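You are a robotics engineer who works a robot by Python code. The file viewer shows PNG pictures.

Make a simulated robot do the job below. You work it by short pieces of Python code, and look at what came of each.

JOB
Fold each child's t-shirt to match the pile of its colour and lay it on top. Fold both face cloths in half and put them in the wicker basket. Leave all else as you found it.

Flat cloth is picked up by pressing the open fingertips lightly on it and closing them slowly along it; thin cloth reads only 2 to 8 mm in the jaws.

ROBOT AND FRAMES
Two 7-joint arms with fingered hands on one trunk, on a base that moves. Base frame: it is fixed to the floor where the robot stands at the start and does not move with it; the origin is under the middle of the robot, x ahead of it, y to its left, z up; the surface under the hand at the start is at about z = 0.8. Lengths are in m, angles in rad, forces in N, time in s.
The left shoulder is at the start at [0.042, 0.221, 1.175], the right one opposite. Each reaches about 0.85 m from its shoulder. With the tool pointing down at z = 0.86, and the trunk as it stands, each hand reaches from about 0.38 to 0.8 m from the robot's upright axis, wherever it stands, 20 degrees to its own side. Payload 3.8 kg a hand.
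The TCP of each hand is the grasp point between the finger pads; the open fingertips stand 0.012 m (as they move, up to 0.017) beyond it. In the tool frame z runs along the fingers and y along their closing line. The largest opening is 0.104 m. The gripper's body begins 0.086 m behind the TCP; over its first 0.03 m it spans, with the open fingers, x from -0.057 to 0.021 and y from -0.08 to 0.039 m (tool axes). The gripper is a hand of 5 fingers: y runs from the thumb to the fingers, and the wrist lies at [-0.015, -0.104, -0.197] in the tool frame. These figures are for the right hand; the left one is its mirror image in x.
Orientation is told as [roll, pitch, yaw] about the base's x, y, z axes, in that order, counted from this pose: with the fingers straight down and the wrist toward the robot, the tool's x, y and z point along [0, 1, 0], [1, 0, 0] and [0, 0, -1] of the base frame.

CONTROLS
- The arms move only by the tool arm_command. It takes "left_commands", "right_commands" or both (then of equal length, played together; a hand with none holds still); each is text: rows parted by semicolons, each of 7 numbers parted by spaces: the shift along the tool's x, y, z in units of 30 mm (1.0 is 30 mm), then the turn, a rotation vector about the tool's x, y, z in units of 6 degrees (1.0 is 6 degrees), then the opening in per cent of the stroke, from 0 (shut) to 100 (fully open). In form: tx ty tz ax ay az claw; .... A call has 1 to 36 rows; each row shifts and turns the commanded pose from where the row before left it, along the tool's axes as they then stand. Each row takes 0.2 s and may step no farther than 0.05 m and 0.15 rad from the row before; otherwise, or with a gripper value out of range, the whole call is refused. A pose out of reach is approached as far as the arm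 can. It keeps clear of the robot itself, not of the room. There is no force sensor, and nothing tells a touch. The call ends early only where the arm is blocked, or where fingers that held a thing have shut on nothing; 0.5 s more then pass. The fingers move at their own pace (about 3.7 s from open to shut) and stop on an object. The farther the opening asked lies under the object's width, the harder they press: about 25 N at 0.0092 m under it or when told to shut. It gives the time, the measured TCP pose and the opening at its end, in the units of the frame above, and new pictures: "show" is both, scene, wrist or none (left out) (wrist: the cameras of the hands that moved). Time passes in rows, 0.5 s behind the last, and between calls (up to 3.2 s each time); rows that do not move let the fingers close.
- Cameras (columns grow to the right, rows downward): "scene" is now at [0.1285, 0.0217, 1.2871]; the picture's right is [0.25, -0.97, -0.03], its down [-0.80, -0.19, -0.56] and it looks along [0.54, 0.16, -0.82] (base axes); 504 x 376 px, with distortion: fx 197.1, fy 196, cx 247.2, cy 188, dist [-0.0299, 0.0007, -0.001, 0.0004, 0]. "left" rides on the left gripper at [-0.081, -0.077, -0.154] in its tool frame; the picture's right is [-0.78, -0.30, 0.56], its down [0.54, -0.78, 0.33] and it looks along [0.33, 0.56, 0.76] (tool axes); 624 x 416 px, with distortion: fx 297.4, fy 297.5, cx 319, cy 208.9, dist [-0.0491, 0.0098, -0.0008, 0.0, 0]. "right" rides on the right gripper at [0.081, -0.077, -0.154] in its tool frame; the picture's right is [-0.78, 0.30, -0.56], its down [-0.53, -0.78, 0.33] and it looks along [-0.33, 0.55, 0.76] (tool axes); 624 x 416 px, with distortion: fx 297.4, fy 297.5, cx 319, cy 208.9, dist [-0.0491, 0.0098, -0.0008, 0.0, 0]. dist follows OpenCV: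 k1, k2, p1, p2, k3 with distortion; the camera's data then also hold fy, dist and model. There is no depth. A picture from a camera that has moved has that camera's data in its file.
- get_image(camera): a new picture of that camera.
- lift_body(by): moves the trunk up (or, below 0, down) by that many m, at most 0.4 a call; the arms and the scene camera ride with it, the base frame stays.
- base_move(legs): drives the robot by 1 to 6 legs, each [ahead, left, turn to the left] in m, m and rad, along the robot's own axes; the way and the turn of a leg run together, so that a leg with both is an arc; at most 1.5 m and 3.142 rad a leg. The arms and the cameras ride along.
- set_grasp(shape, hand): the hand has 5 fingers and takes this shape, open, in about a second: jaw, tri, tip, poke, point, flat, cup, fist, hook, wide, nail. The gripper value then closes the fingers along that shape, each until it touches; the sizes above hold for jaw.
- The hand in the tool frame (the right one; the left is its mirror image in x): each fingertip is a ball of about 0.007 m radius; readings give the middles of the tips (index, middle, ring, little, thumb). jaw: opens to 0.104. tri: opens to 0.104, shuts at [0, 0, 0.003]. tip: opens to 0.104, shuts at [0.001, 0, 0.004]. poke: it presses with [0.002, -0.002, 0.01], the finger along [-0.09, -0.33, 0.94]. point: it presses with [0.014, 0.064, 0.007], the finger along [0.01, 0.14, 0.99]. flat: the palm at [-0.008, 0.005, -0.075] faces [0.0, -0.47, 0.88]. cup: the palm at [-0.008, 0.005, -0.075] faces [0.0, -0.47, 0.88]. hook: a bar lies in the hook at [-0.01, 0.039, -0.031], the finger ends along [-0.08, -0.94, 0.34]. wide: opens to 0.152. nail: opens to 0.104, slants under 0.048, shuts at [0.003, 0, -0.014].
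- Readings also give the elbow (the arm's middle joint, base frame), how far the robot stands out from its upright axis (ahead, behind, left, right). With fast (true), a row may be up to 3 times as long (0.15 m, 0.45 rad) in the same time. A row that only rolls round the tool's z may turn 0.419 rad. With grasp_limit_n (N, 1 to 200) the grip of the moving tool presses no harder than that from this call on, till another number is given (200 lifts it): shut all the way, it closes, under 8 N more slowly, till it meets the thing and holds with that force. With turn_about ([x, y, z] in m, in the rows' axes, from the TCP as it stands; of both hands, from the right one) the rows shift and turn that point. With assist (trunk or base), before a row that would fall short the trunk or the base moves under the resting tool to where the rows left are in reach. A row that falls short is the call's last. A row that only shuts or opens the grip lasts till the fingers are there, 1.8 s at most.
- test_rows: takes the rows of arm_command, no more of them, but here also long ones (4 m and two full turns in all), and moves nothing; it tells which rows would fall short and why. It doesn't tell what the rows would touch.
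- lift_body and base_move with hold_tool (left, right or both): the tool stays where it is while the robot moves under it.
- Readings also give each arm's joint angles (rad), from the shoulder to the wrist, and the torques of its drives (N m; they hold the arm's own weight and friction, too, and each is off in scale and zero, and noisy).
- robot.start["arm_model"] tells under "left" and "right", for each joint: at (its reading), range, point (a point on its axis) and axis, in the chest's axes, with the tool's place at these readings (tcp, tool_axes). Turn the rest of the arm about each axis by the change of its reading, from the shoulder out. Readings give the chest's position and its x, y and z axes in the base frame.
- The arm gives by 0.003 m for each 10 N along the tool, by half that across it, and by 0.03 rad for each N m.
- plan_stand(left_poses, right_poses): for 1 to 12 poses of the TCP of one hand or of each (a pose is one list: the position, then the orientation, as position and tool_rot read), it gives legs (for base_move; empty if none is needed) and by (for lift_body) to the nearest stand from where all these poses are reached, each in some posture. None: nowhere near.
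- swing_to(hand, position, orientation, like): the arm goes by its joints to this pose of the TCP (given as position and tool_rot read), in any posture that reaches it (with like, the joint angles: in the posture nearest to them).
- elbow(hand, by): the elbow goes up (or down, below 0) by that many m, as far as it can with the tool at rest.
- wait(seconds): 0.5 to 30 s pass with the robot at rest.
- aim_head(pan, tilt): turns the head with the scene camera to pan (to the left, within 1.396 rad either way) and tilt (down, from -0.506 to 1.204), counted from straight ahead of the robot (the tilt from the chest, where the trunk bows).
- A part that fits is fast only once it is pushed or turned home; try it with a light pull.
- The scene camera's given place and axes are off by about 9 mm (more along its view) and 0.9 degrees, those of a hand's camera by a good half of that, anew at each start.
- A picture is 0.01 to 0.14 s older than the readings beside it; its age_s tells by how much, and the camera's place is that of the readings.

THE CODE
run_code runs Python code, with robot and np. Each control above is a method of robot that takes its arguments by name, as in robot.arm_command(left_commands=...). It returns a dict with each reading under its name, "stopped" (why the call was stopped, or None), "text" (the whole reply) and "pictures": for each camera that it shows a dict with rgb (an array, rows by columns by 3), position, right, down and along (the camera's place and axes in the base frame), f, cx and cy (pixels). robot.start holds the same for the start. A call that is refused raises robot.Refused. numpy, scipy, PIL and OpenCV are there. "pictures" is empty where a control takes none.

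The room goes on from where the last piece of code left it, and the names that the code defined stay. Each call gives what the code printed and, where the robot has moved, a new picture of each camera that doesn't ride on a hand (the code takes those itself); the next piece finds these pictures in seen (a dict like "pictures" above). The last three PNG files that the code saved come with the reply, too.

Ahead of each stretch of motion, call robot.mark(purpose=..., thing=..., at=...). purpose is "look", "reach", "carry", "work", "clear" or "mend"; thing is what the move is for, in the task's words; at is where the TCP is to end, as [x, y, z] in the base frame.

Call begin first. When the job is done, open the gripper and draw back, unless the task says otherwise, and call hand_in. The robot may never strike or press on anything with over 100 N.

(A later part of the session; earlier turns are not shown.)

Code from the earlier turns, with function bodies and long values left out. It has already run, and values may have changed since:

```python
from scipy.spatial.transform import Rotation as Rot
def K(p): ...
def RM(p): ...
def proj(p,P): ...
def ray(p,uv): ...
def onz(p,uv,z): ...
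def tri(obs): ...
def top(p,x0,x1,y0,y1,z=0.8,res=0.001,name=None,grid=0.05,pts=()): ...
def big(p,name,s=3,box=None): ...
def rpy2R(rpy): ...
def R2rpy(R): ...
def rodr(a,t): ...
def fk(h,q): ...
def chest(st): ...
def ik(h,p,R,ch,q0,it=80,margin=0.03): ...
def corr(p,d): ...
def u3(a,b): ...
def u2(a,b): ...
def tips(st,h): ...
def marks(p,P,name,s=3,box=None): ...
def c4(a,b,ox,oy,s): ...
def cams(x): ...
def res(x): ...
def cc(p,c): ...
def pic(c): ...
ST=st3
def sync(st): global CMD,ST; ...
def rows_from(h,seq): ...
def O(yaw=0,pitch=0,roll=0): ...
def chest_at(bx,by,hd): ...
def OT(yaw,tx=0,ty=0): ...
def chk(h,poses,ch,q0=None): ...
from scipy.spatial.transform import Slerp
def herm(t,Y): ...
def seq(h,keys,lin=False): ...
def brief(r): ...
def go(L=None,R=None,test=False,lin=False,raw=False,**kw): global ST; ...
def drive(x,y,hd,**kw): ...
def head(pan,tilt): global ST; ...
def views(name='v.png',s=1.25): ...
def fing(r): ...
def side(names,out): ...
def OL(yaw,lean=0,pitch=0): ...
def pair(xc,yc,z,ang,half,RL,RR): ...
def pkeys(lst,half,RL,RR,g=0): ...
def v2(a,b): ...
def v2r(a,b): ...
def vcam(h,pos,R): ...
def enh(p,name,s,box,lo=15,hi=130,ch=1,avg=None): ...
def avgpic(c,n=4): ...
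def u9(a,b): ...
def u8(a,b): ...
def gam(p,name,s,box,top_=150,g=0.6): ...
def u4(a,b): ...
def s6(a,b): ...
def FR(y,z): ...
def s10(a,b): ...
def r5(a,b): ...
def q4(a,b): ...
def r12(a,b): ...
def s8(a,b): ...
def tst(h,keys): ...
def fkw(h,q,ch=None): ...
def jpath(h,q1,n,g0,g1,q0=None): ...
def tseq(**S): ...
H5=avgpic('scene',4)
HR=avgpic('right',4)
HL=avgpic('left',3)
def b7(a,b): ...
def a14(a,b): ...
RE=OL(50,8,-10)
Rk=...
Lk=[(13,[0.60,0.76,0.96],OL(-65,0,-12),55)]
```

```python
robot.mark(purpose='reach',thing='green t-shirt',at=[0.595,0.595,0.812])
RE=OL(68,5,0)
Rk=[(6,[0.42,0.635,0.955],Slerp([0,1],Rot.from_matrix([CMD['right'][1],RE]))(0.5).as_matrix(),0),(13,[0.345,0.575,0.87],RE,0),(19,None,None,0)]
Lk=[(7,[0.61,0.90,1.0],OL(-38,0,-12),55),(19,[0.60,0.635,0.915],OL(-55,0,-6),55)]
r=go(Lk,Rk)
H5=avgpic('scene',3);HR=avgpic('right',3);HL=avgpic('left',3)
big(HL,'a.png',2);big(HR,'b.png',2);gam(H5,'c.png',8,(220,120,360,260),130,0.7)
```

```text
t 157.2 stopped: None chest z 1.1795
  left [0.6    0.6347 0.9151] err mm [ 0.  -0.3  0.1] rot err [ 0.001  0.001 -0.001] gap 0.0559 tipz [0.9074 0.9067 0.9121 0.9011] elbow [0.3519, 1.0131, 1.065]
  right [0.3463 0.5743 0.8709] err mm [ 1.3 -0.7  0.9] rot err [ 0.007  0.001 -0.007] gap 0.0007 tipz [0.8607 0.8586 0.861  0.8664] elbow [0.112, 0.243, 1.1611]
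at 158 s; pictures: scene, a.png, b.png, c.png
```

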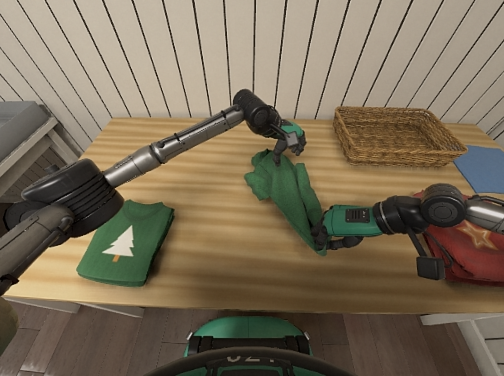

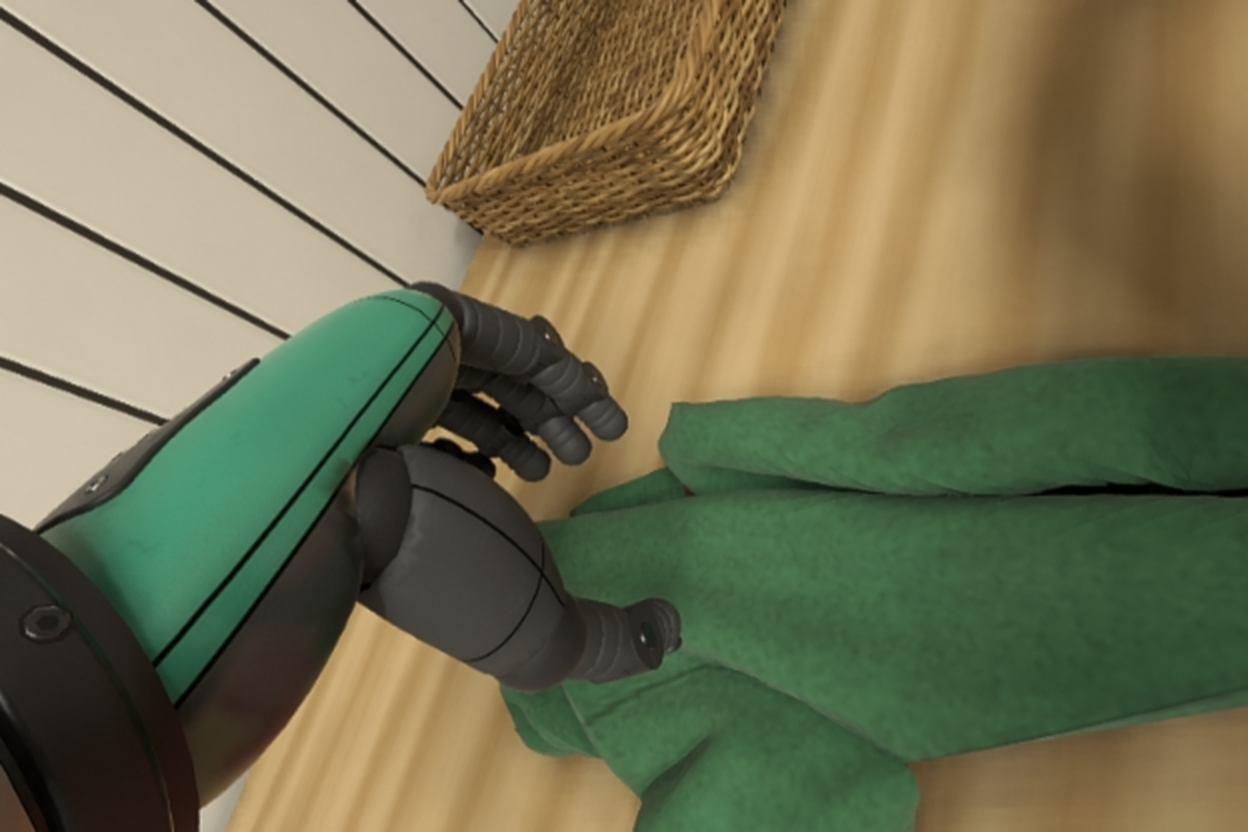

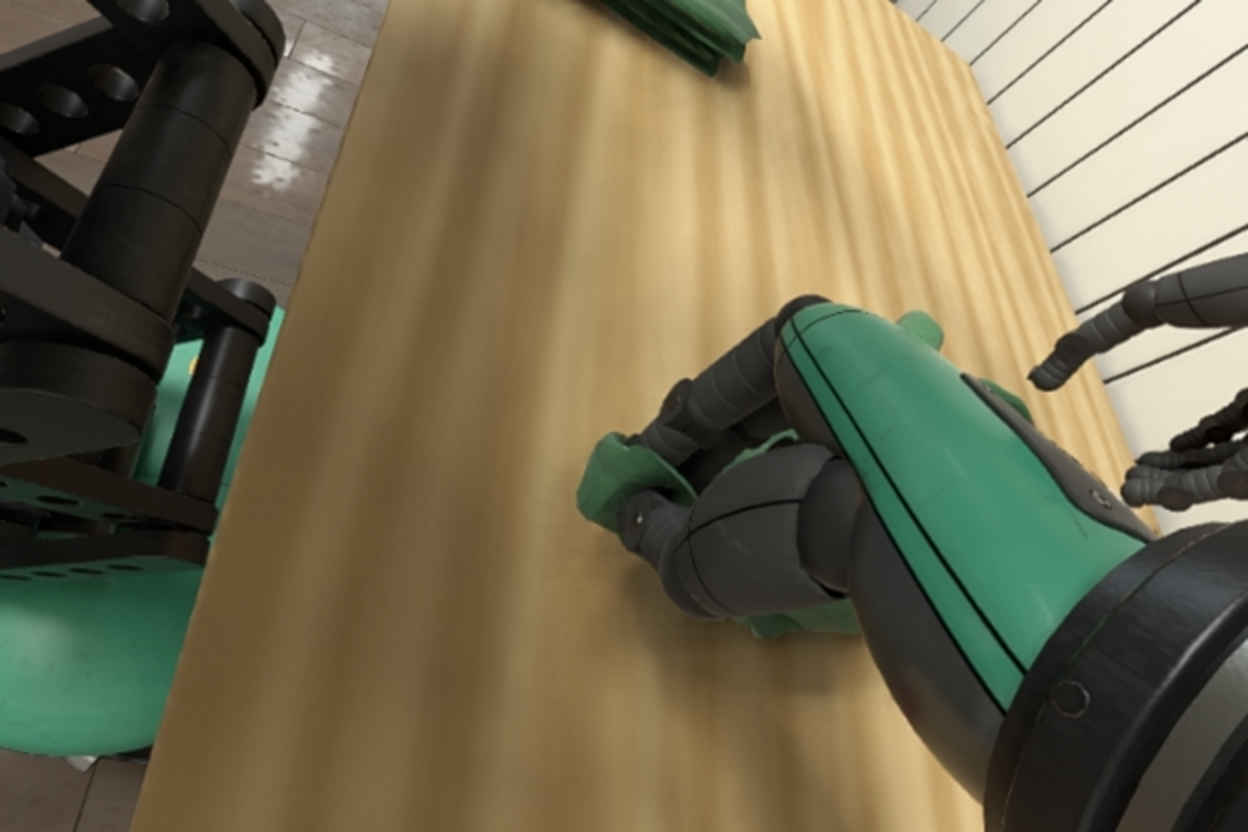

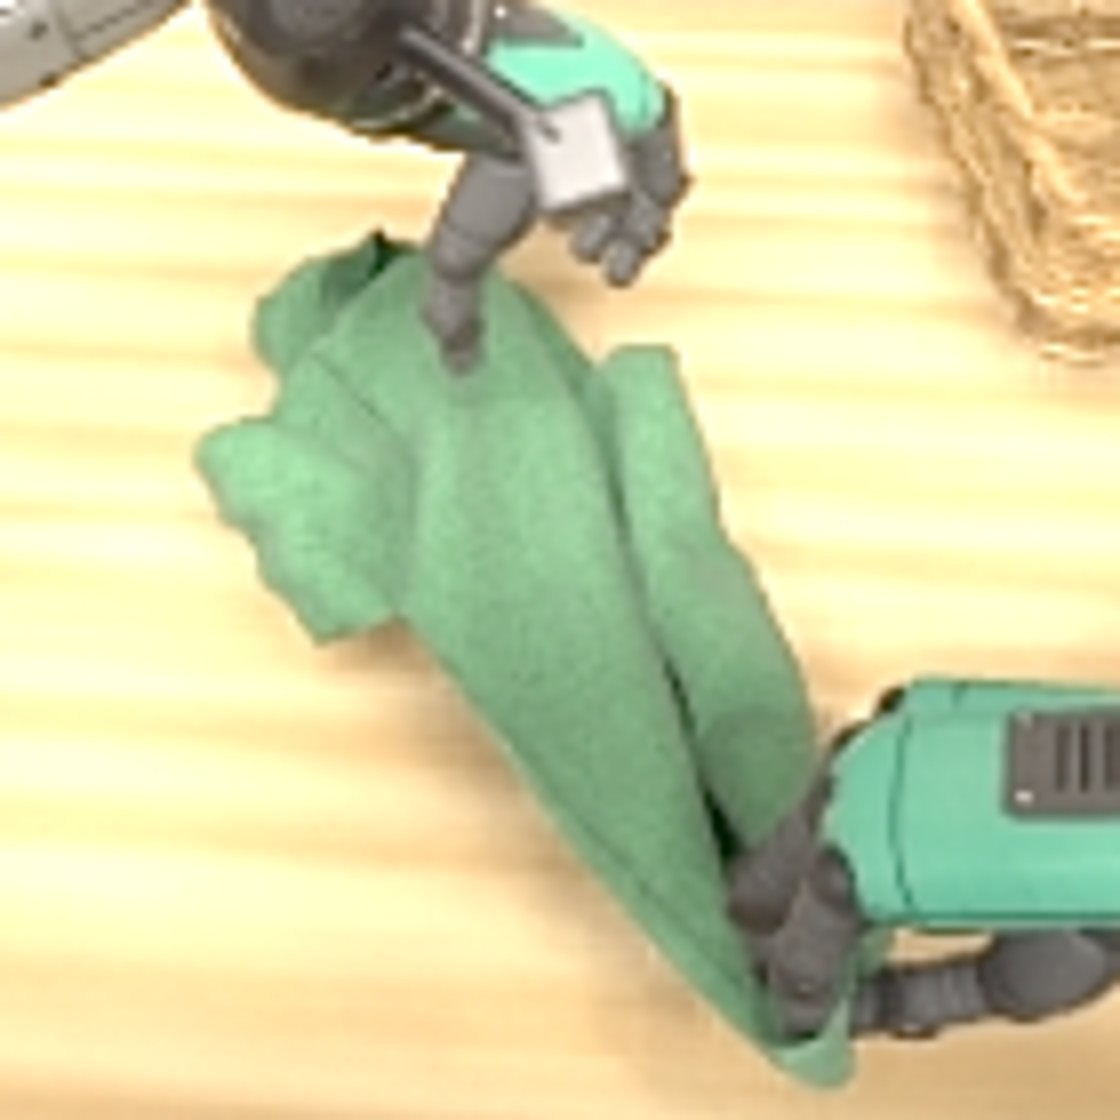

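```python
HL=avgpic('left',8);H5=avgpic('scene',6)
enh(HL,'a.png',5,(310,160,624,270),35,115)
top(HL,0.40,0.75,0.5,0.8,z=0.825,name='b.png',res=0.0004,pts=[(0.587,0.581)]);top(H5,0.40,0.75,0.5,0.8,z=0.825,name='c.png',res=0.0004,pts=[(0.587,0.581)]);side(['b.png','c.png'],'b.png')
gam(HR,'c.png',10,(350,280,450,335),120,0.65)
def c8(a,b):return c4(a,b,220,120,8)
print(tri([(HL,u2(672,403)),(H5,c8(670,346))]),tri([(HL,u2(659,445)),(H5,c8(615,348))]),tri([(HL,u2(865,402)),(H5,c8(722,530))]))
```

```text
(array([0.631 , 0.5716, 0.8646]), [2.245818394454039, 0.6407304448523115]) (array([0.6397, 0.5891, 0.8551]), [3.372662013047126, 0.9622504028795843]) (array([0.5577, 0.5592, 0.8368]), [1.9305209877869984, 0.5254004258081968])
at 159 s; pictures: a.png, b.png, c.png
```

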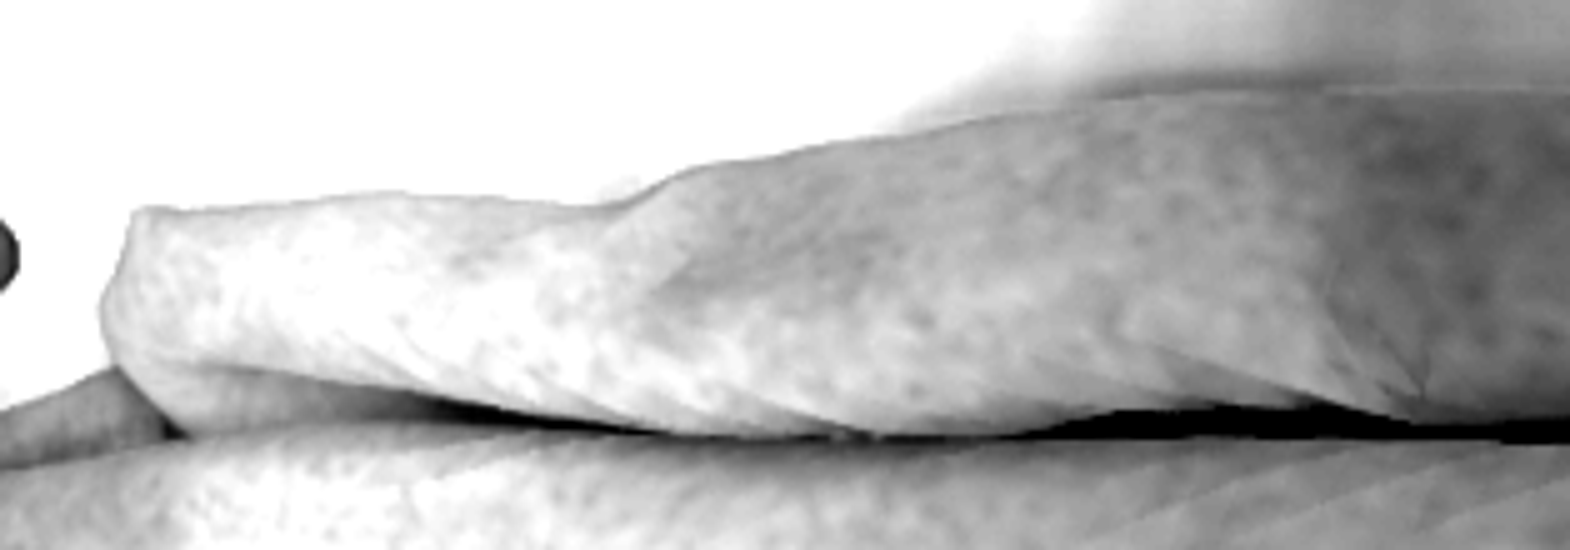

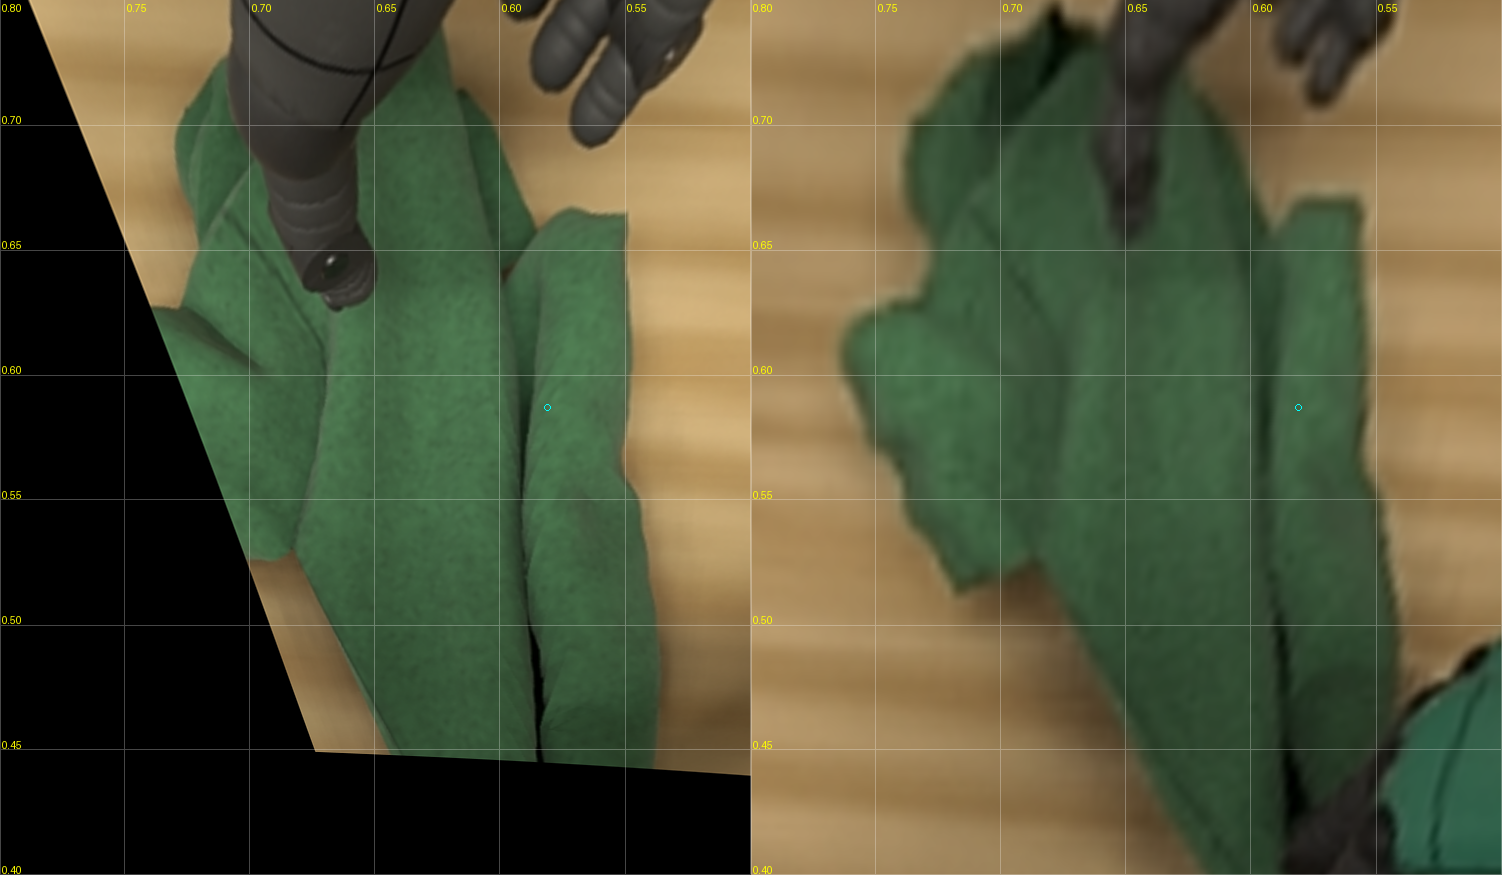

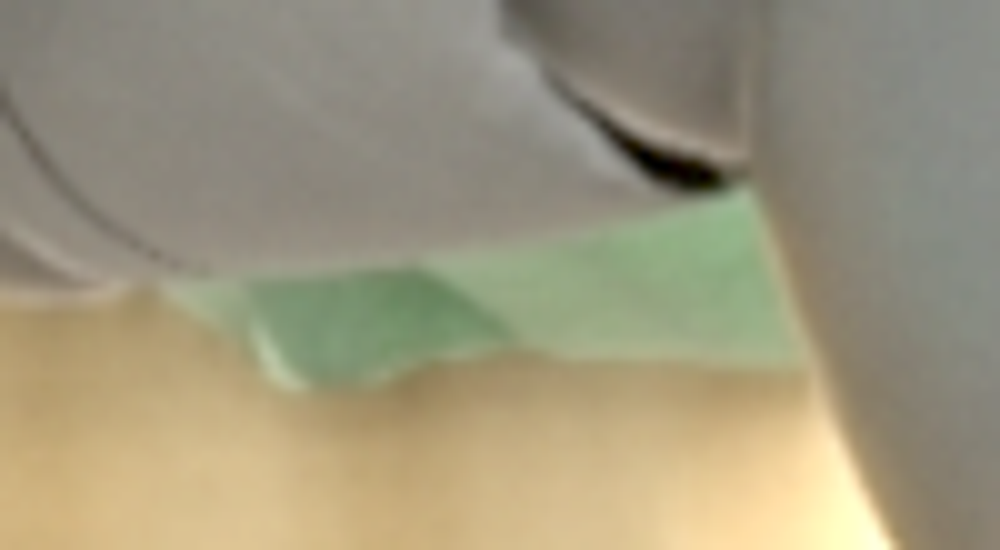

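```python
robot.mark(purpose='mend',thing='green t-shirt',at=[0.597,0.585,0.835])
RS=OT(-72,12,0)
Lk=[(5,[0.600,0.53,0.895],RS,32),(9,[0.600,0.515,0.836],RS,28),(16,[0.600,0.585,0.836],RS,55)]
r=go(Lk,None)
HL=avgpic('left',4);H5=avgpic('scene',3);gam(HL,'a.png',4,(230,130,560,400),125,0.7);gam(H5,'c.png',8,(220,120,360,260),130,0.7)
```

```text
t 162.5 stopped: None chest z 1.1787
  left [0.5989 0.5839 0.8356] err mm [-1.1 -1.1 -0.4] rot err [0.    0.003 0.005] gap 0.0562 tipz [0.8253 0.8292 0.8365 0.8228] elbow [0.3599, 0.9579, 1.0801]
  right [0.3462 0.5742 0.8709] err mm [ 1.2 -0.8  0.9] rot err [ 0.007  0.001 -0.007] gap 0.0007 tipz [0.8607 0.8586 0.861  0.8664] elbow [0.112, 0.243, 1.1611]
at 163 s; pictures: scene, a.png, c.png
```

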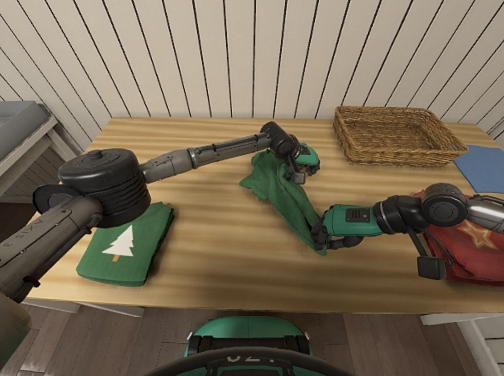

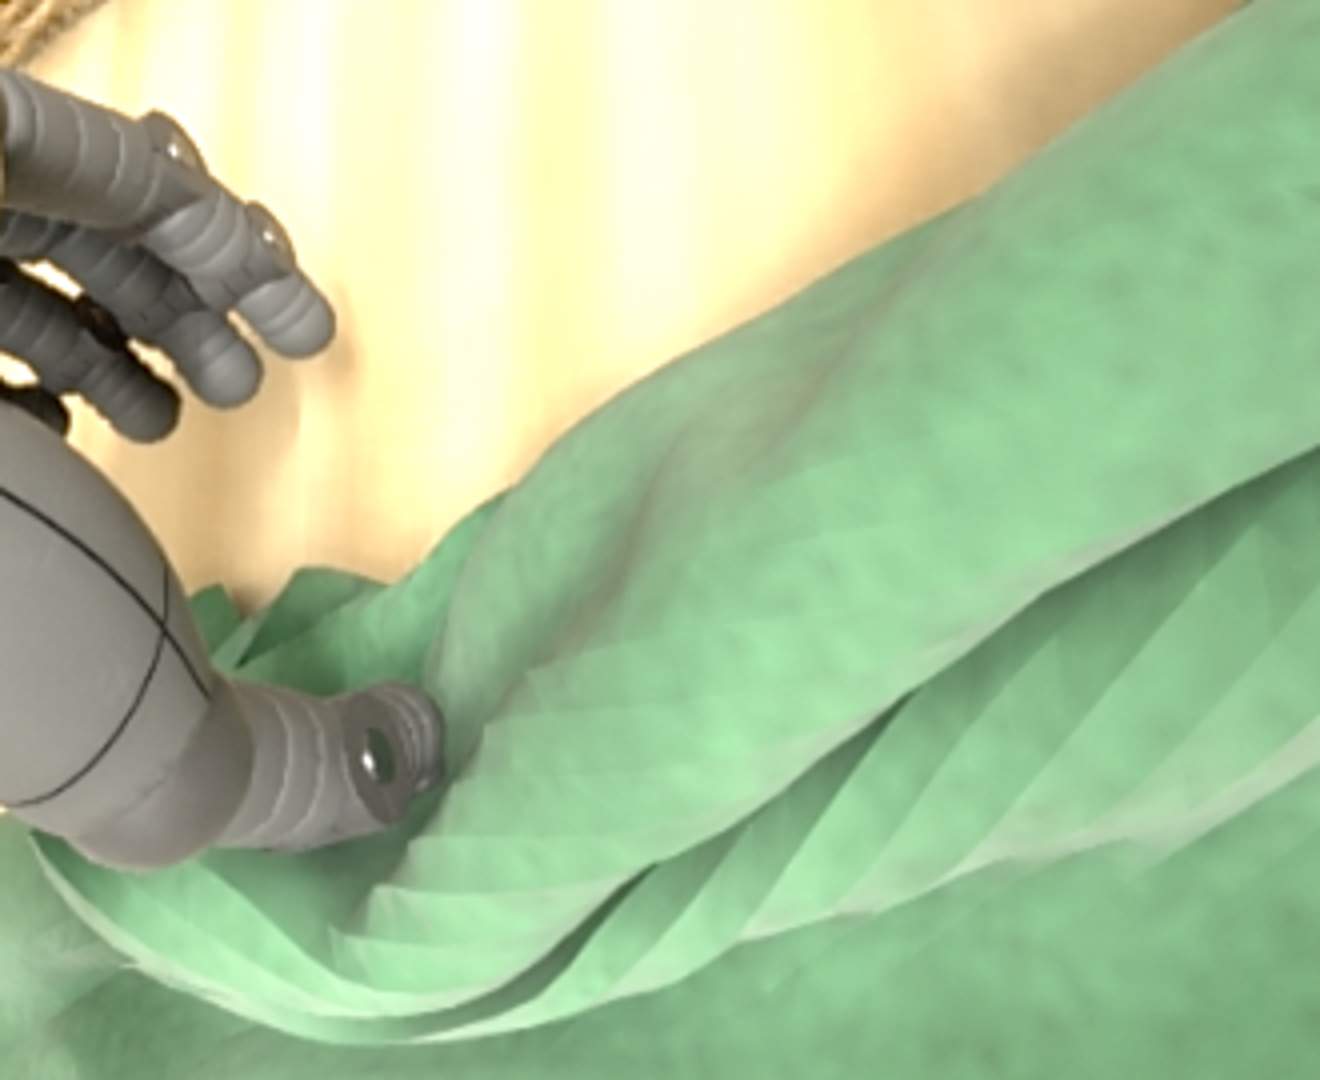

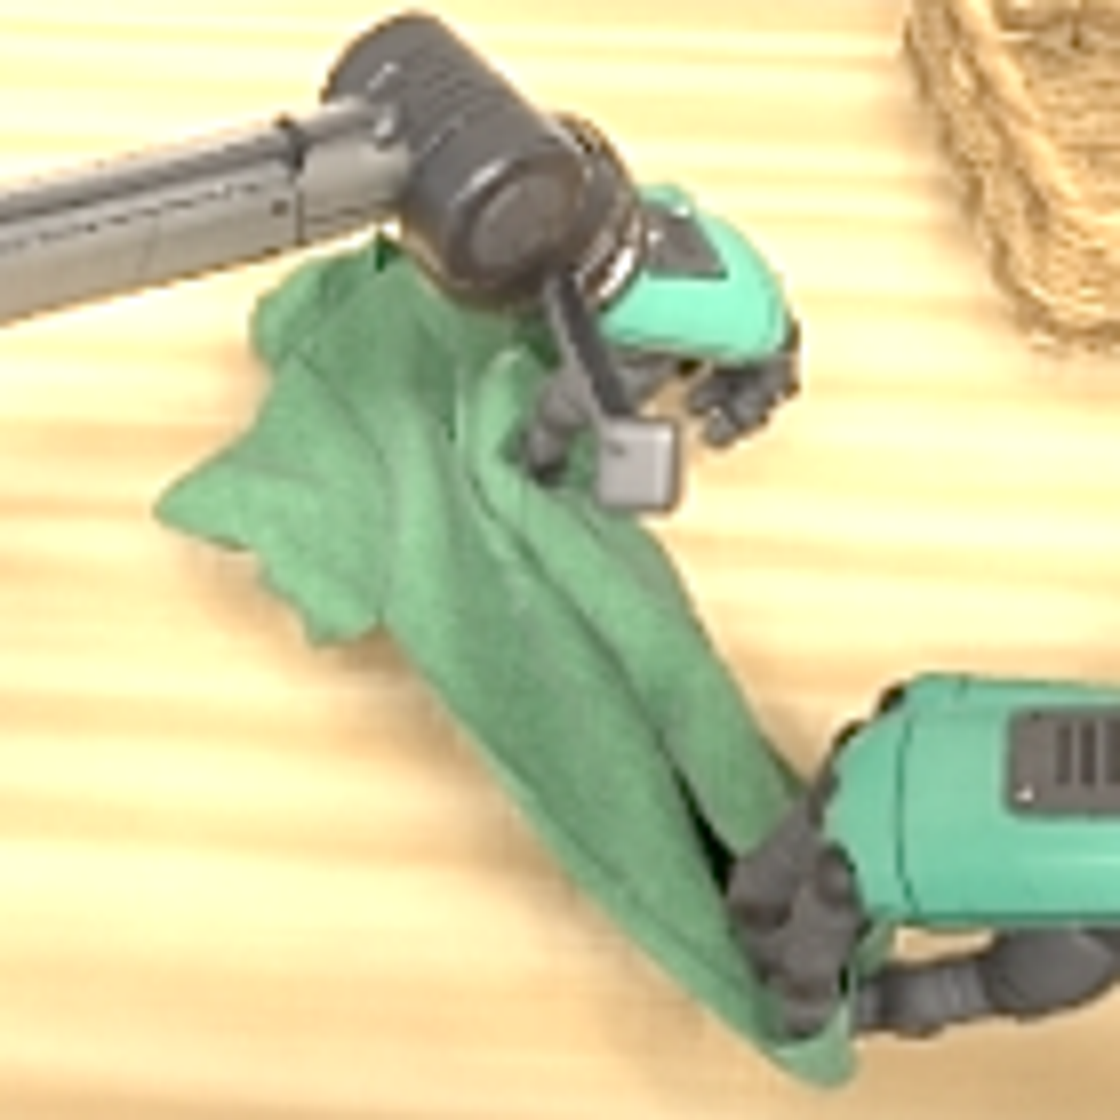

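```python
def LH(az,up=0):
    "left hand held upright, fingers pointing along azimuth az, raised by up"
    a=np.radians(az);u=np.radians(up);return FR([-np.sin(a),np.cos(a),0],[np.cos(a)*np.cos(u),np.sin(a)*np.cos(u),np.sin(u)])
for yaw,pit,P in [(-50,30,[0.56,0.62,1.36]),(-70,20,[0.52,0.60,1.36]),(-70,35,[0.55,0.58,1.36]),(-85,20,[0.50,0.58,1.36])]:
    Rk=[(5,[0.37,0.575,0.93],OL(66,5,0),0),(14,[0.48,0.61,1.17],OL(20,0,-10),0),(28,P,OL(yaw,0,-pit),0)]
    Lk=[(4,[0.60,0.59,0.90],OT(-70,12,0),50),(13,[0.60,0.85,0.98],OL(-55,-25,-5),40),(28,[0.50,0.90,1.03],LH(-60,-20),30)]
    print(yaw,pit,P);go(Lk,Rk,test=True)
```

```text
-50 30 [0.56, 0.62, 1.36]
in reach
-70 20 [0.52, 0.6, 1.36]
in reach
-70 35 [0.55, 0.58, 1.36]
in reach
-85 20 [0.5, 0.58, 1.36]
in reach
at 163 s; pictures: scene
```

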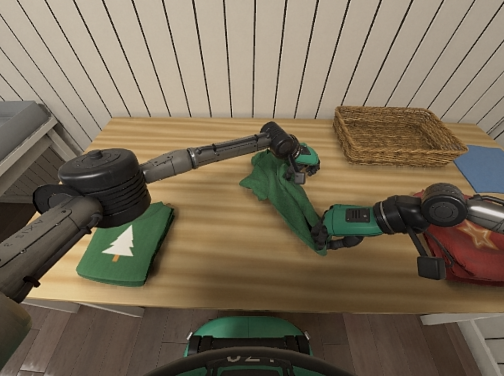

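```python
robot.mark(purpose='mend',thing='green t-shirt',at=[0.53,0.63,1.36])
Rk=[(5,[0.37,0.575,0.93],OL(66,5,0),0),(14,[0.48,0.61,1.17],OL(20,0,-10),0),(29,[0.53,0.63,1.36],OL(-80,0,-20),0)]
Lk=[(4,[0.60,0.59,0.90],OT(-70,12,0),50),(13,[0.60,0.85,0.98],OL(-55,-25,-5),40),(29,[0.47,0.84,1.04],LH(-60,-15),30)]
r=go(Lk,Rk)
H6=head(0.0,0.5);H6=avgpic('scene',4);HL=avgpic('left',4);big(H6,'a.png');big(HL,'b.png',2)
```

```text
left hand would fall short: row 28, 29 (row 28: joint 4 at its end (1 is at the shoulder); short by 0.007 m and 0.087 rad; the last pose is in reach with the trunk moved by 0.05 m; with assist the robot looks for a place from which the rows are in reach)
left fingertips at the last pose, as now bent (base frame): [[0.503, 0.852, 1.045], [0.501, 0.856, 1.028], [0.497, 0.863, 1.013], [0.491, 0.878, 1.002], [0.439, 0.818, 1.039]]
right fingertips at the last pose, as now bent (base frame): [[0.537, 0.619, 1.36], [0.522, 0.613, 1.36], [0.505, 0.62, 1.362], [0.489, 0.619, 1.374], [0.529, 0.623, 1.365]]
at 164 s; pictures: scene, a.png, b.png
```

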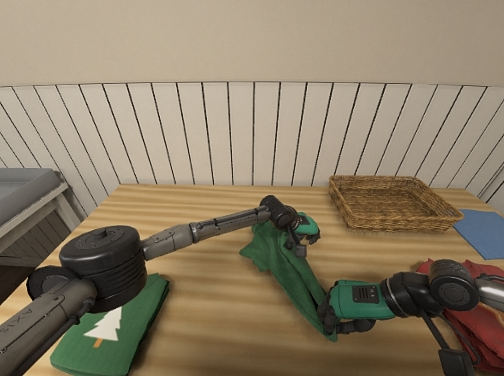

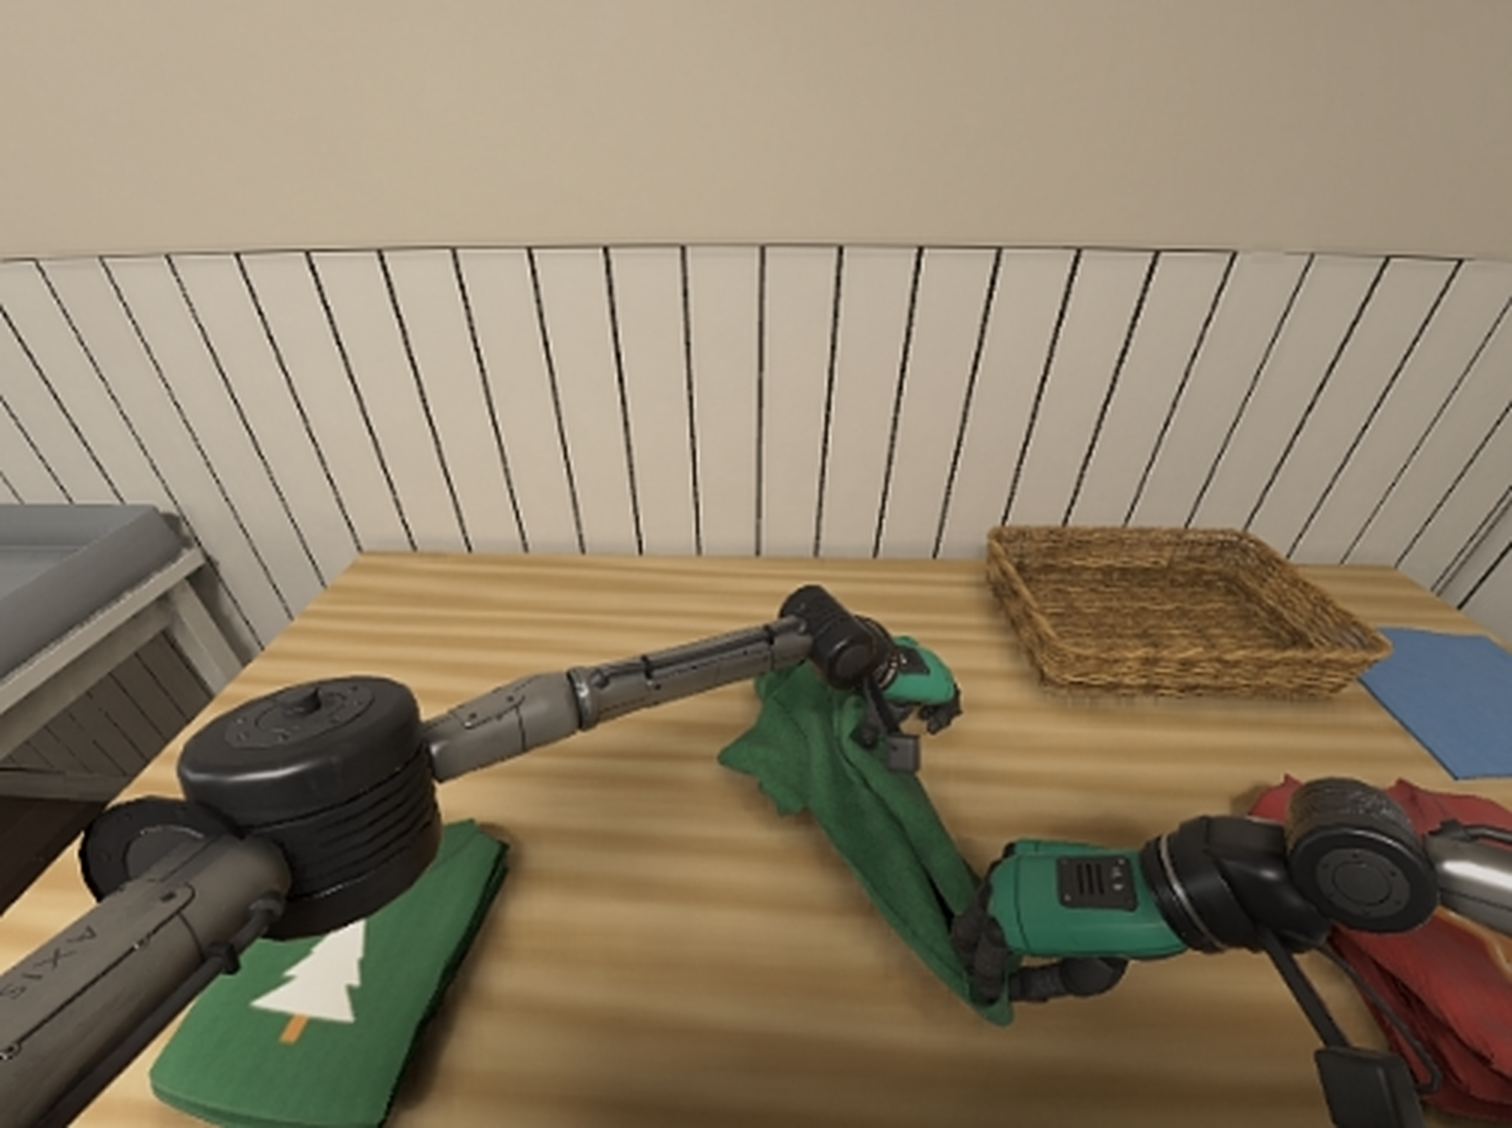

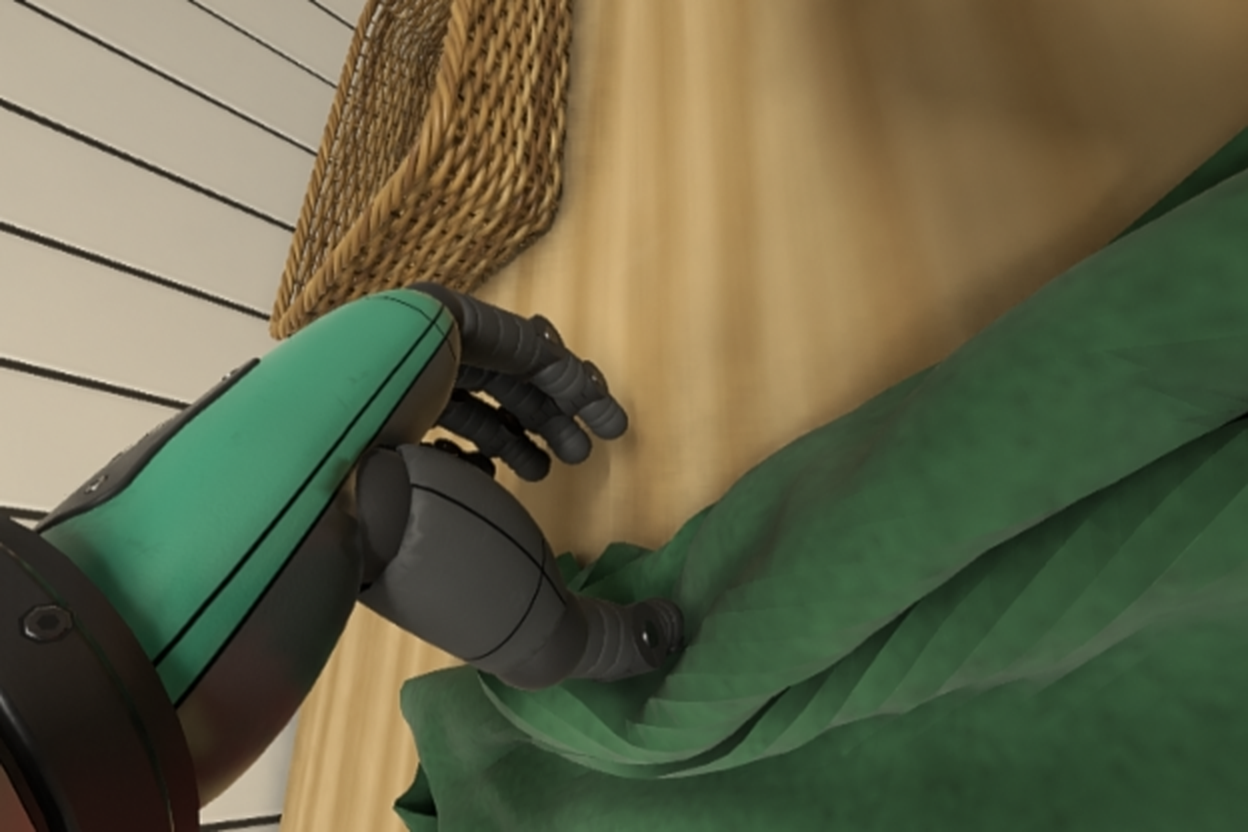

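```python
Lk=[(4,[0.60,0.59,0.90],OT(-70,12,0),50),(13,[0.60,0.85,0.98],OL(-55,-25,-5),40),(29,[0.51,0.89,1.04],LH(-60,-18),30)]
for P in ([0.57,0.63,1.35],[0.55,0.62,1.35],[0.53,0.62,1.36]):
    Rk=[(5,[0.37,0.575,0.93],OL(66,5,0),0),(14,[0.48,0.61,1.17],OL(20,0,-10),0),(29,P,OL(-78,0,-22),0)]
    if go(Lk,Rk,test=True):break
r=go(Lk,Rk)
robot.wait(seconds=1.0)
H6=avgpic('scene',4);HL=avgpic('left',4);big(H6,'a.png');big(HL,'b.png',2)
```

```text
in reach
t 170.8 stopped: None chest z 1.1792
  left [0.5093 0.8896 1.04  ] err mm [-0.7 -0.4 -0. ] rot err [-0.003  0.003 -0.001] gap 0.0326 tipz [1.0367 1.0213 1.0077 1.0321] elbow [0.1271, 1.2639, 1.134]
  right [0.5714 0.6261 1.3512] err mm [ 1.4 -3.9  1.2] rot err [ 0.005 -0.001 -0.006] gap 0.0007 tipz [1.3441 1.3424 1.3444 1.3505] elbow [0.2591, 0.6222, 1.3919]
at 172 s; pictures: scene, a.png, b.png
```

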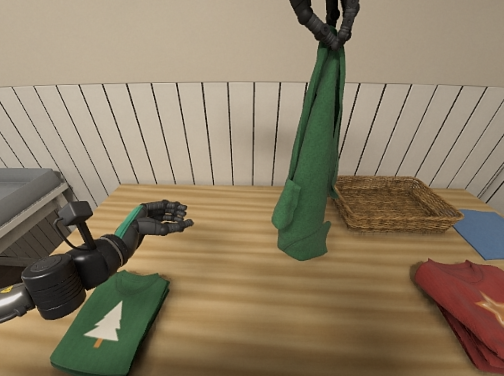

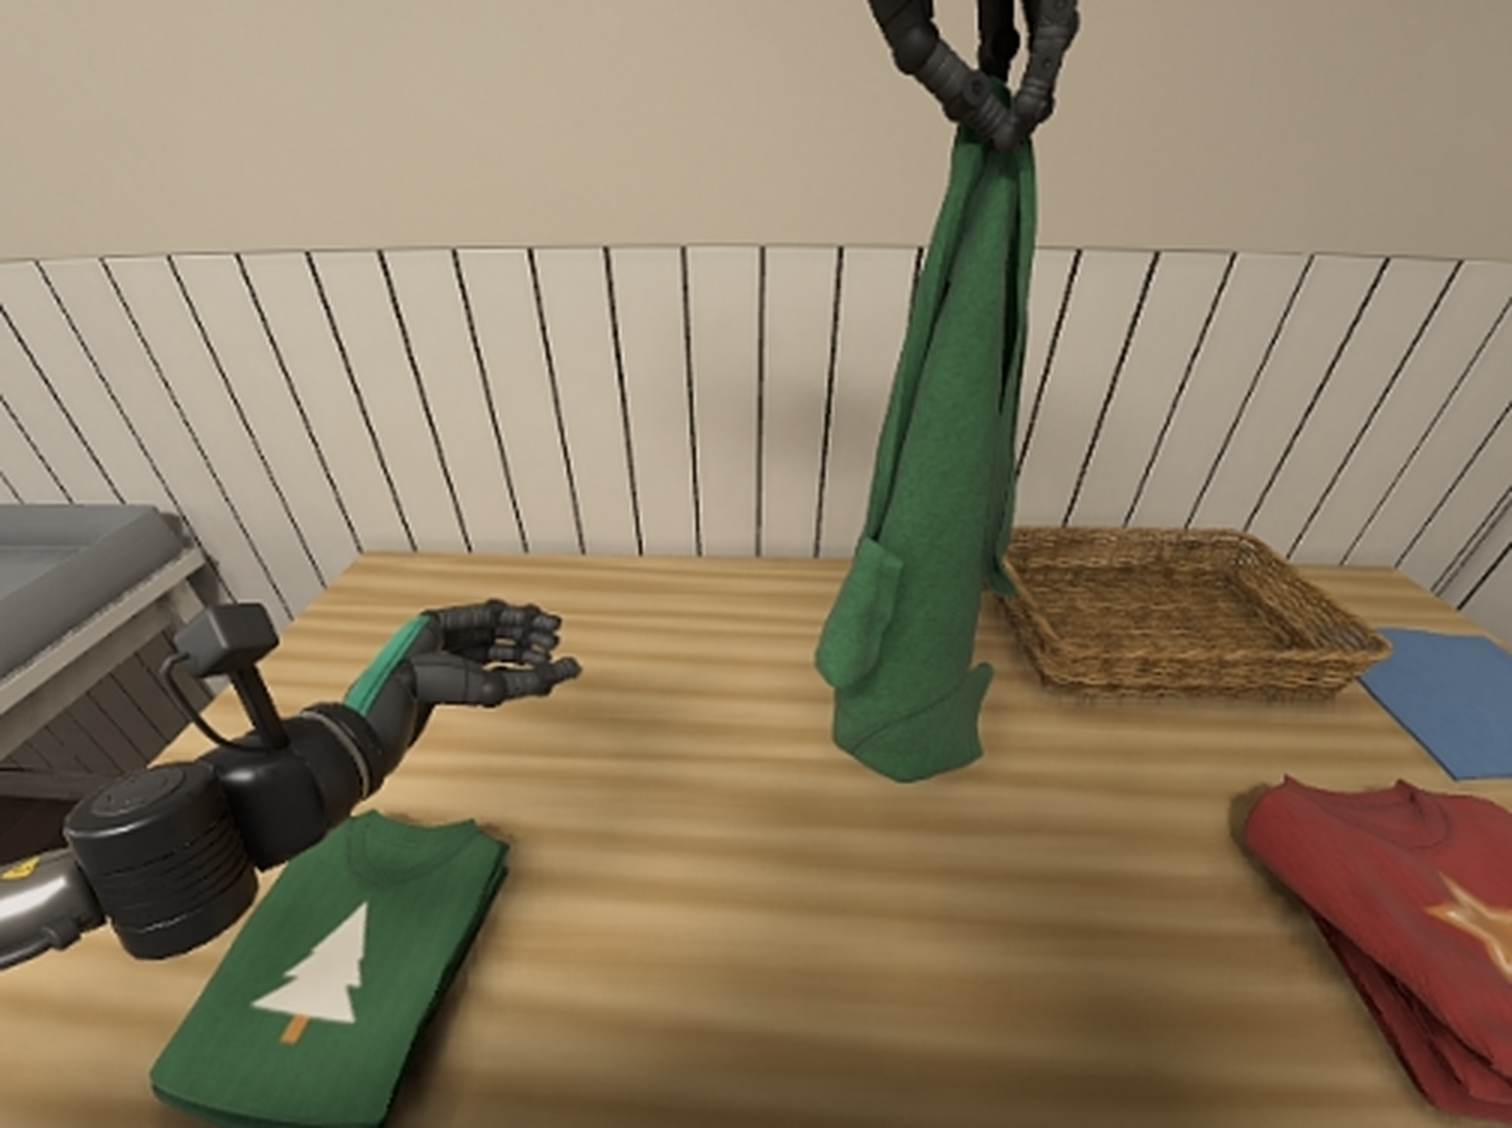

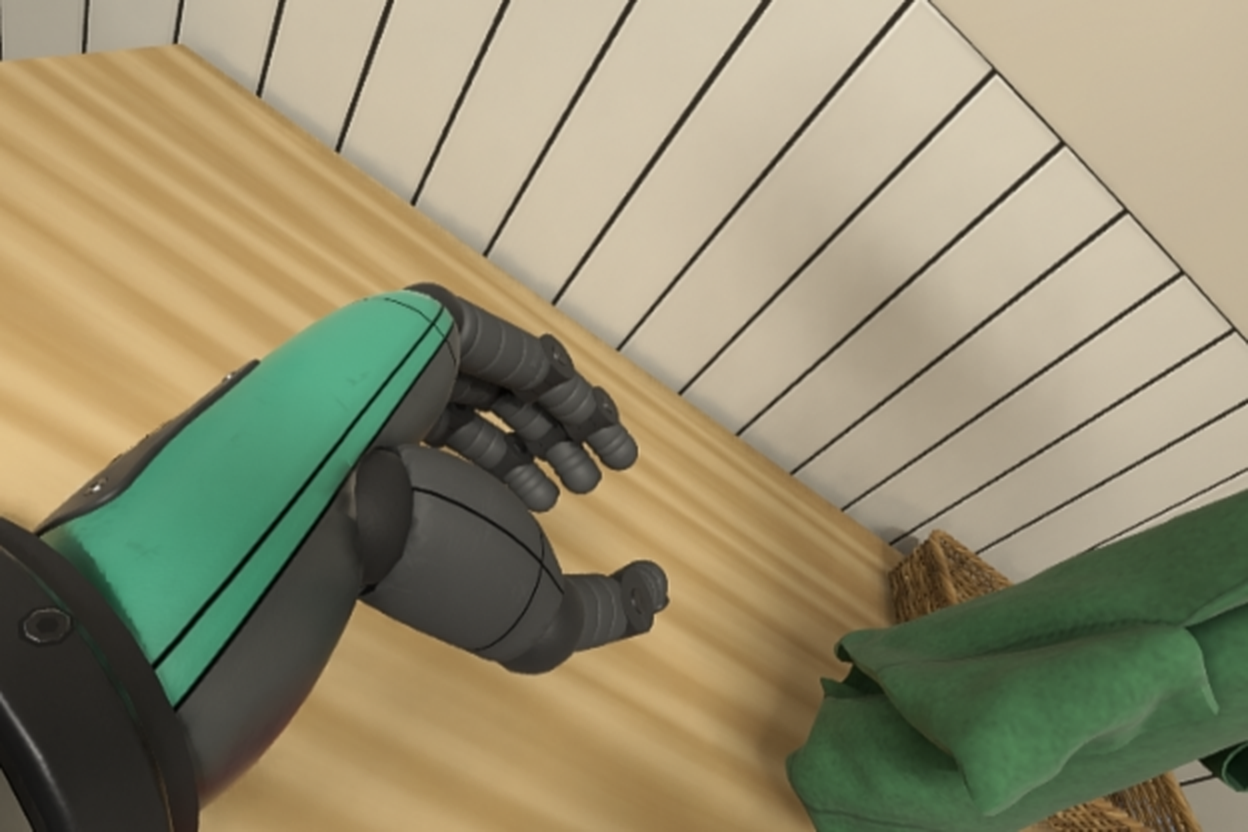

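```python
import inspect
S7=avgpic('scene',4);L7=avgpic('left',4);R7=avgpic('right',4)
gam(S7,'a.png',3.5,(180,0,440,300),150,0.7)
gam(L7,'b.png',2,(0,0,624,416),200,0.7)
gam(R7,'c.png',2,(0,0,624,416),200,0.7)
for p in (S7,L7,R7): print(np.round(p['position'],3),np.round(p['along'],2),np.round(p['right'],2))
print(ST['left_joint angles'],ST['right_joint angles'])
```

```text
[0.191 0.755 1.332] [ 0.83 -0.   -0.56] [-0.01 -1.   -0.  ]
[0.382 0.95  1.163] [ 0.79 -0.27 -0.55] [ 0.13 -0.81  0.58]
[0.621 0.77  1.468] [-0.16 -0.85 -0.51] [-0.75 -0.23  0.62]
[0.571, 1.452, -0.798, 2.489, -0.068, -0.637, 2.805] [2.656, -0.248, -2.555, 0.709, 1.925, -2.011, 1.56]
at 172 s; pictures: a.png, b.png, c.png
```

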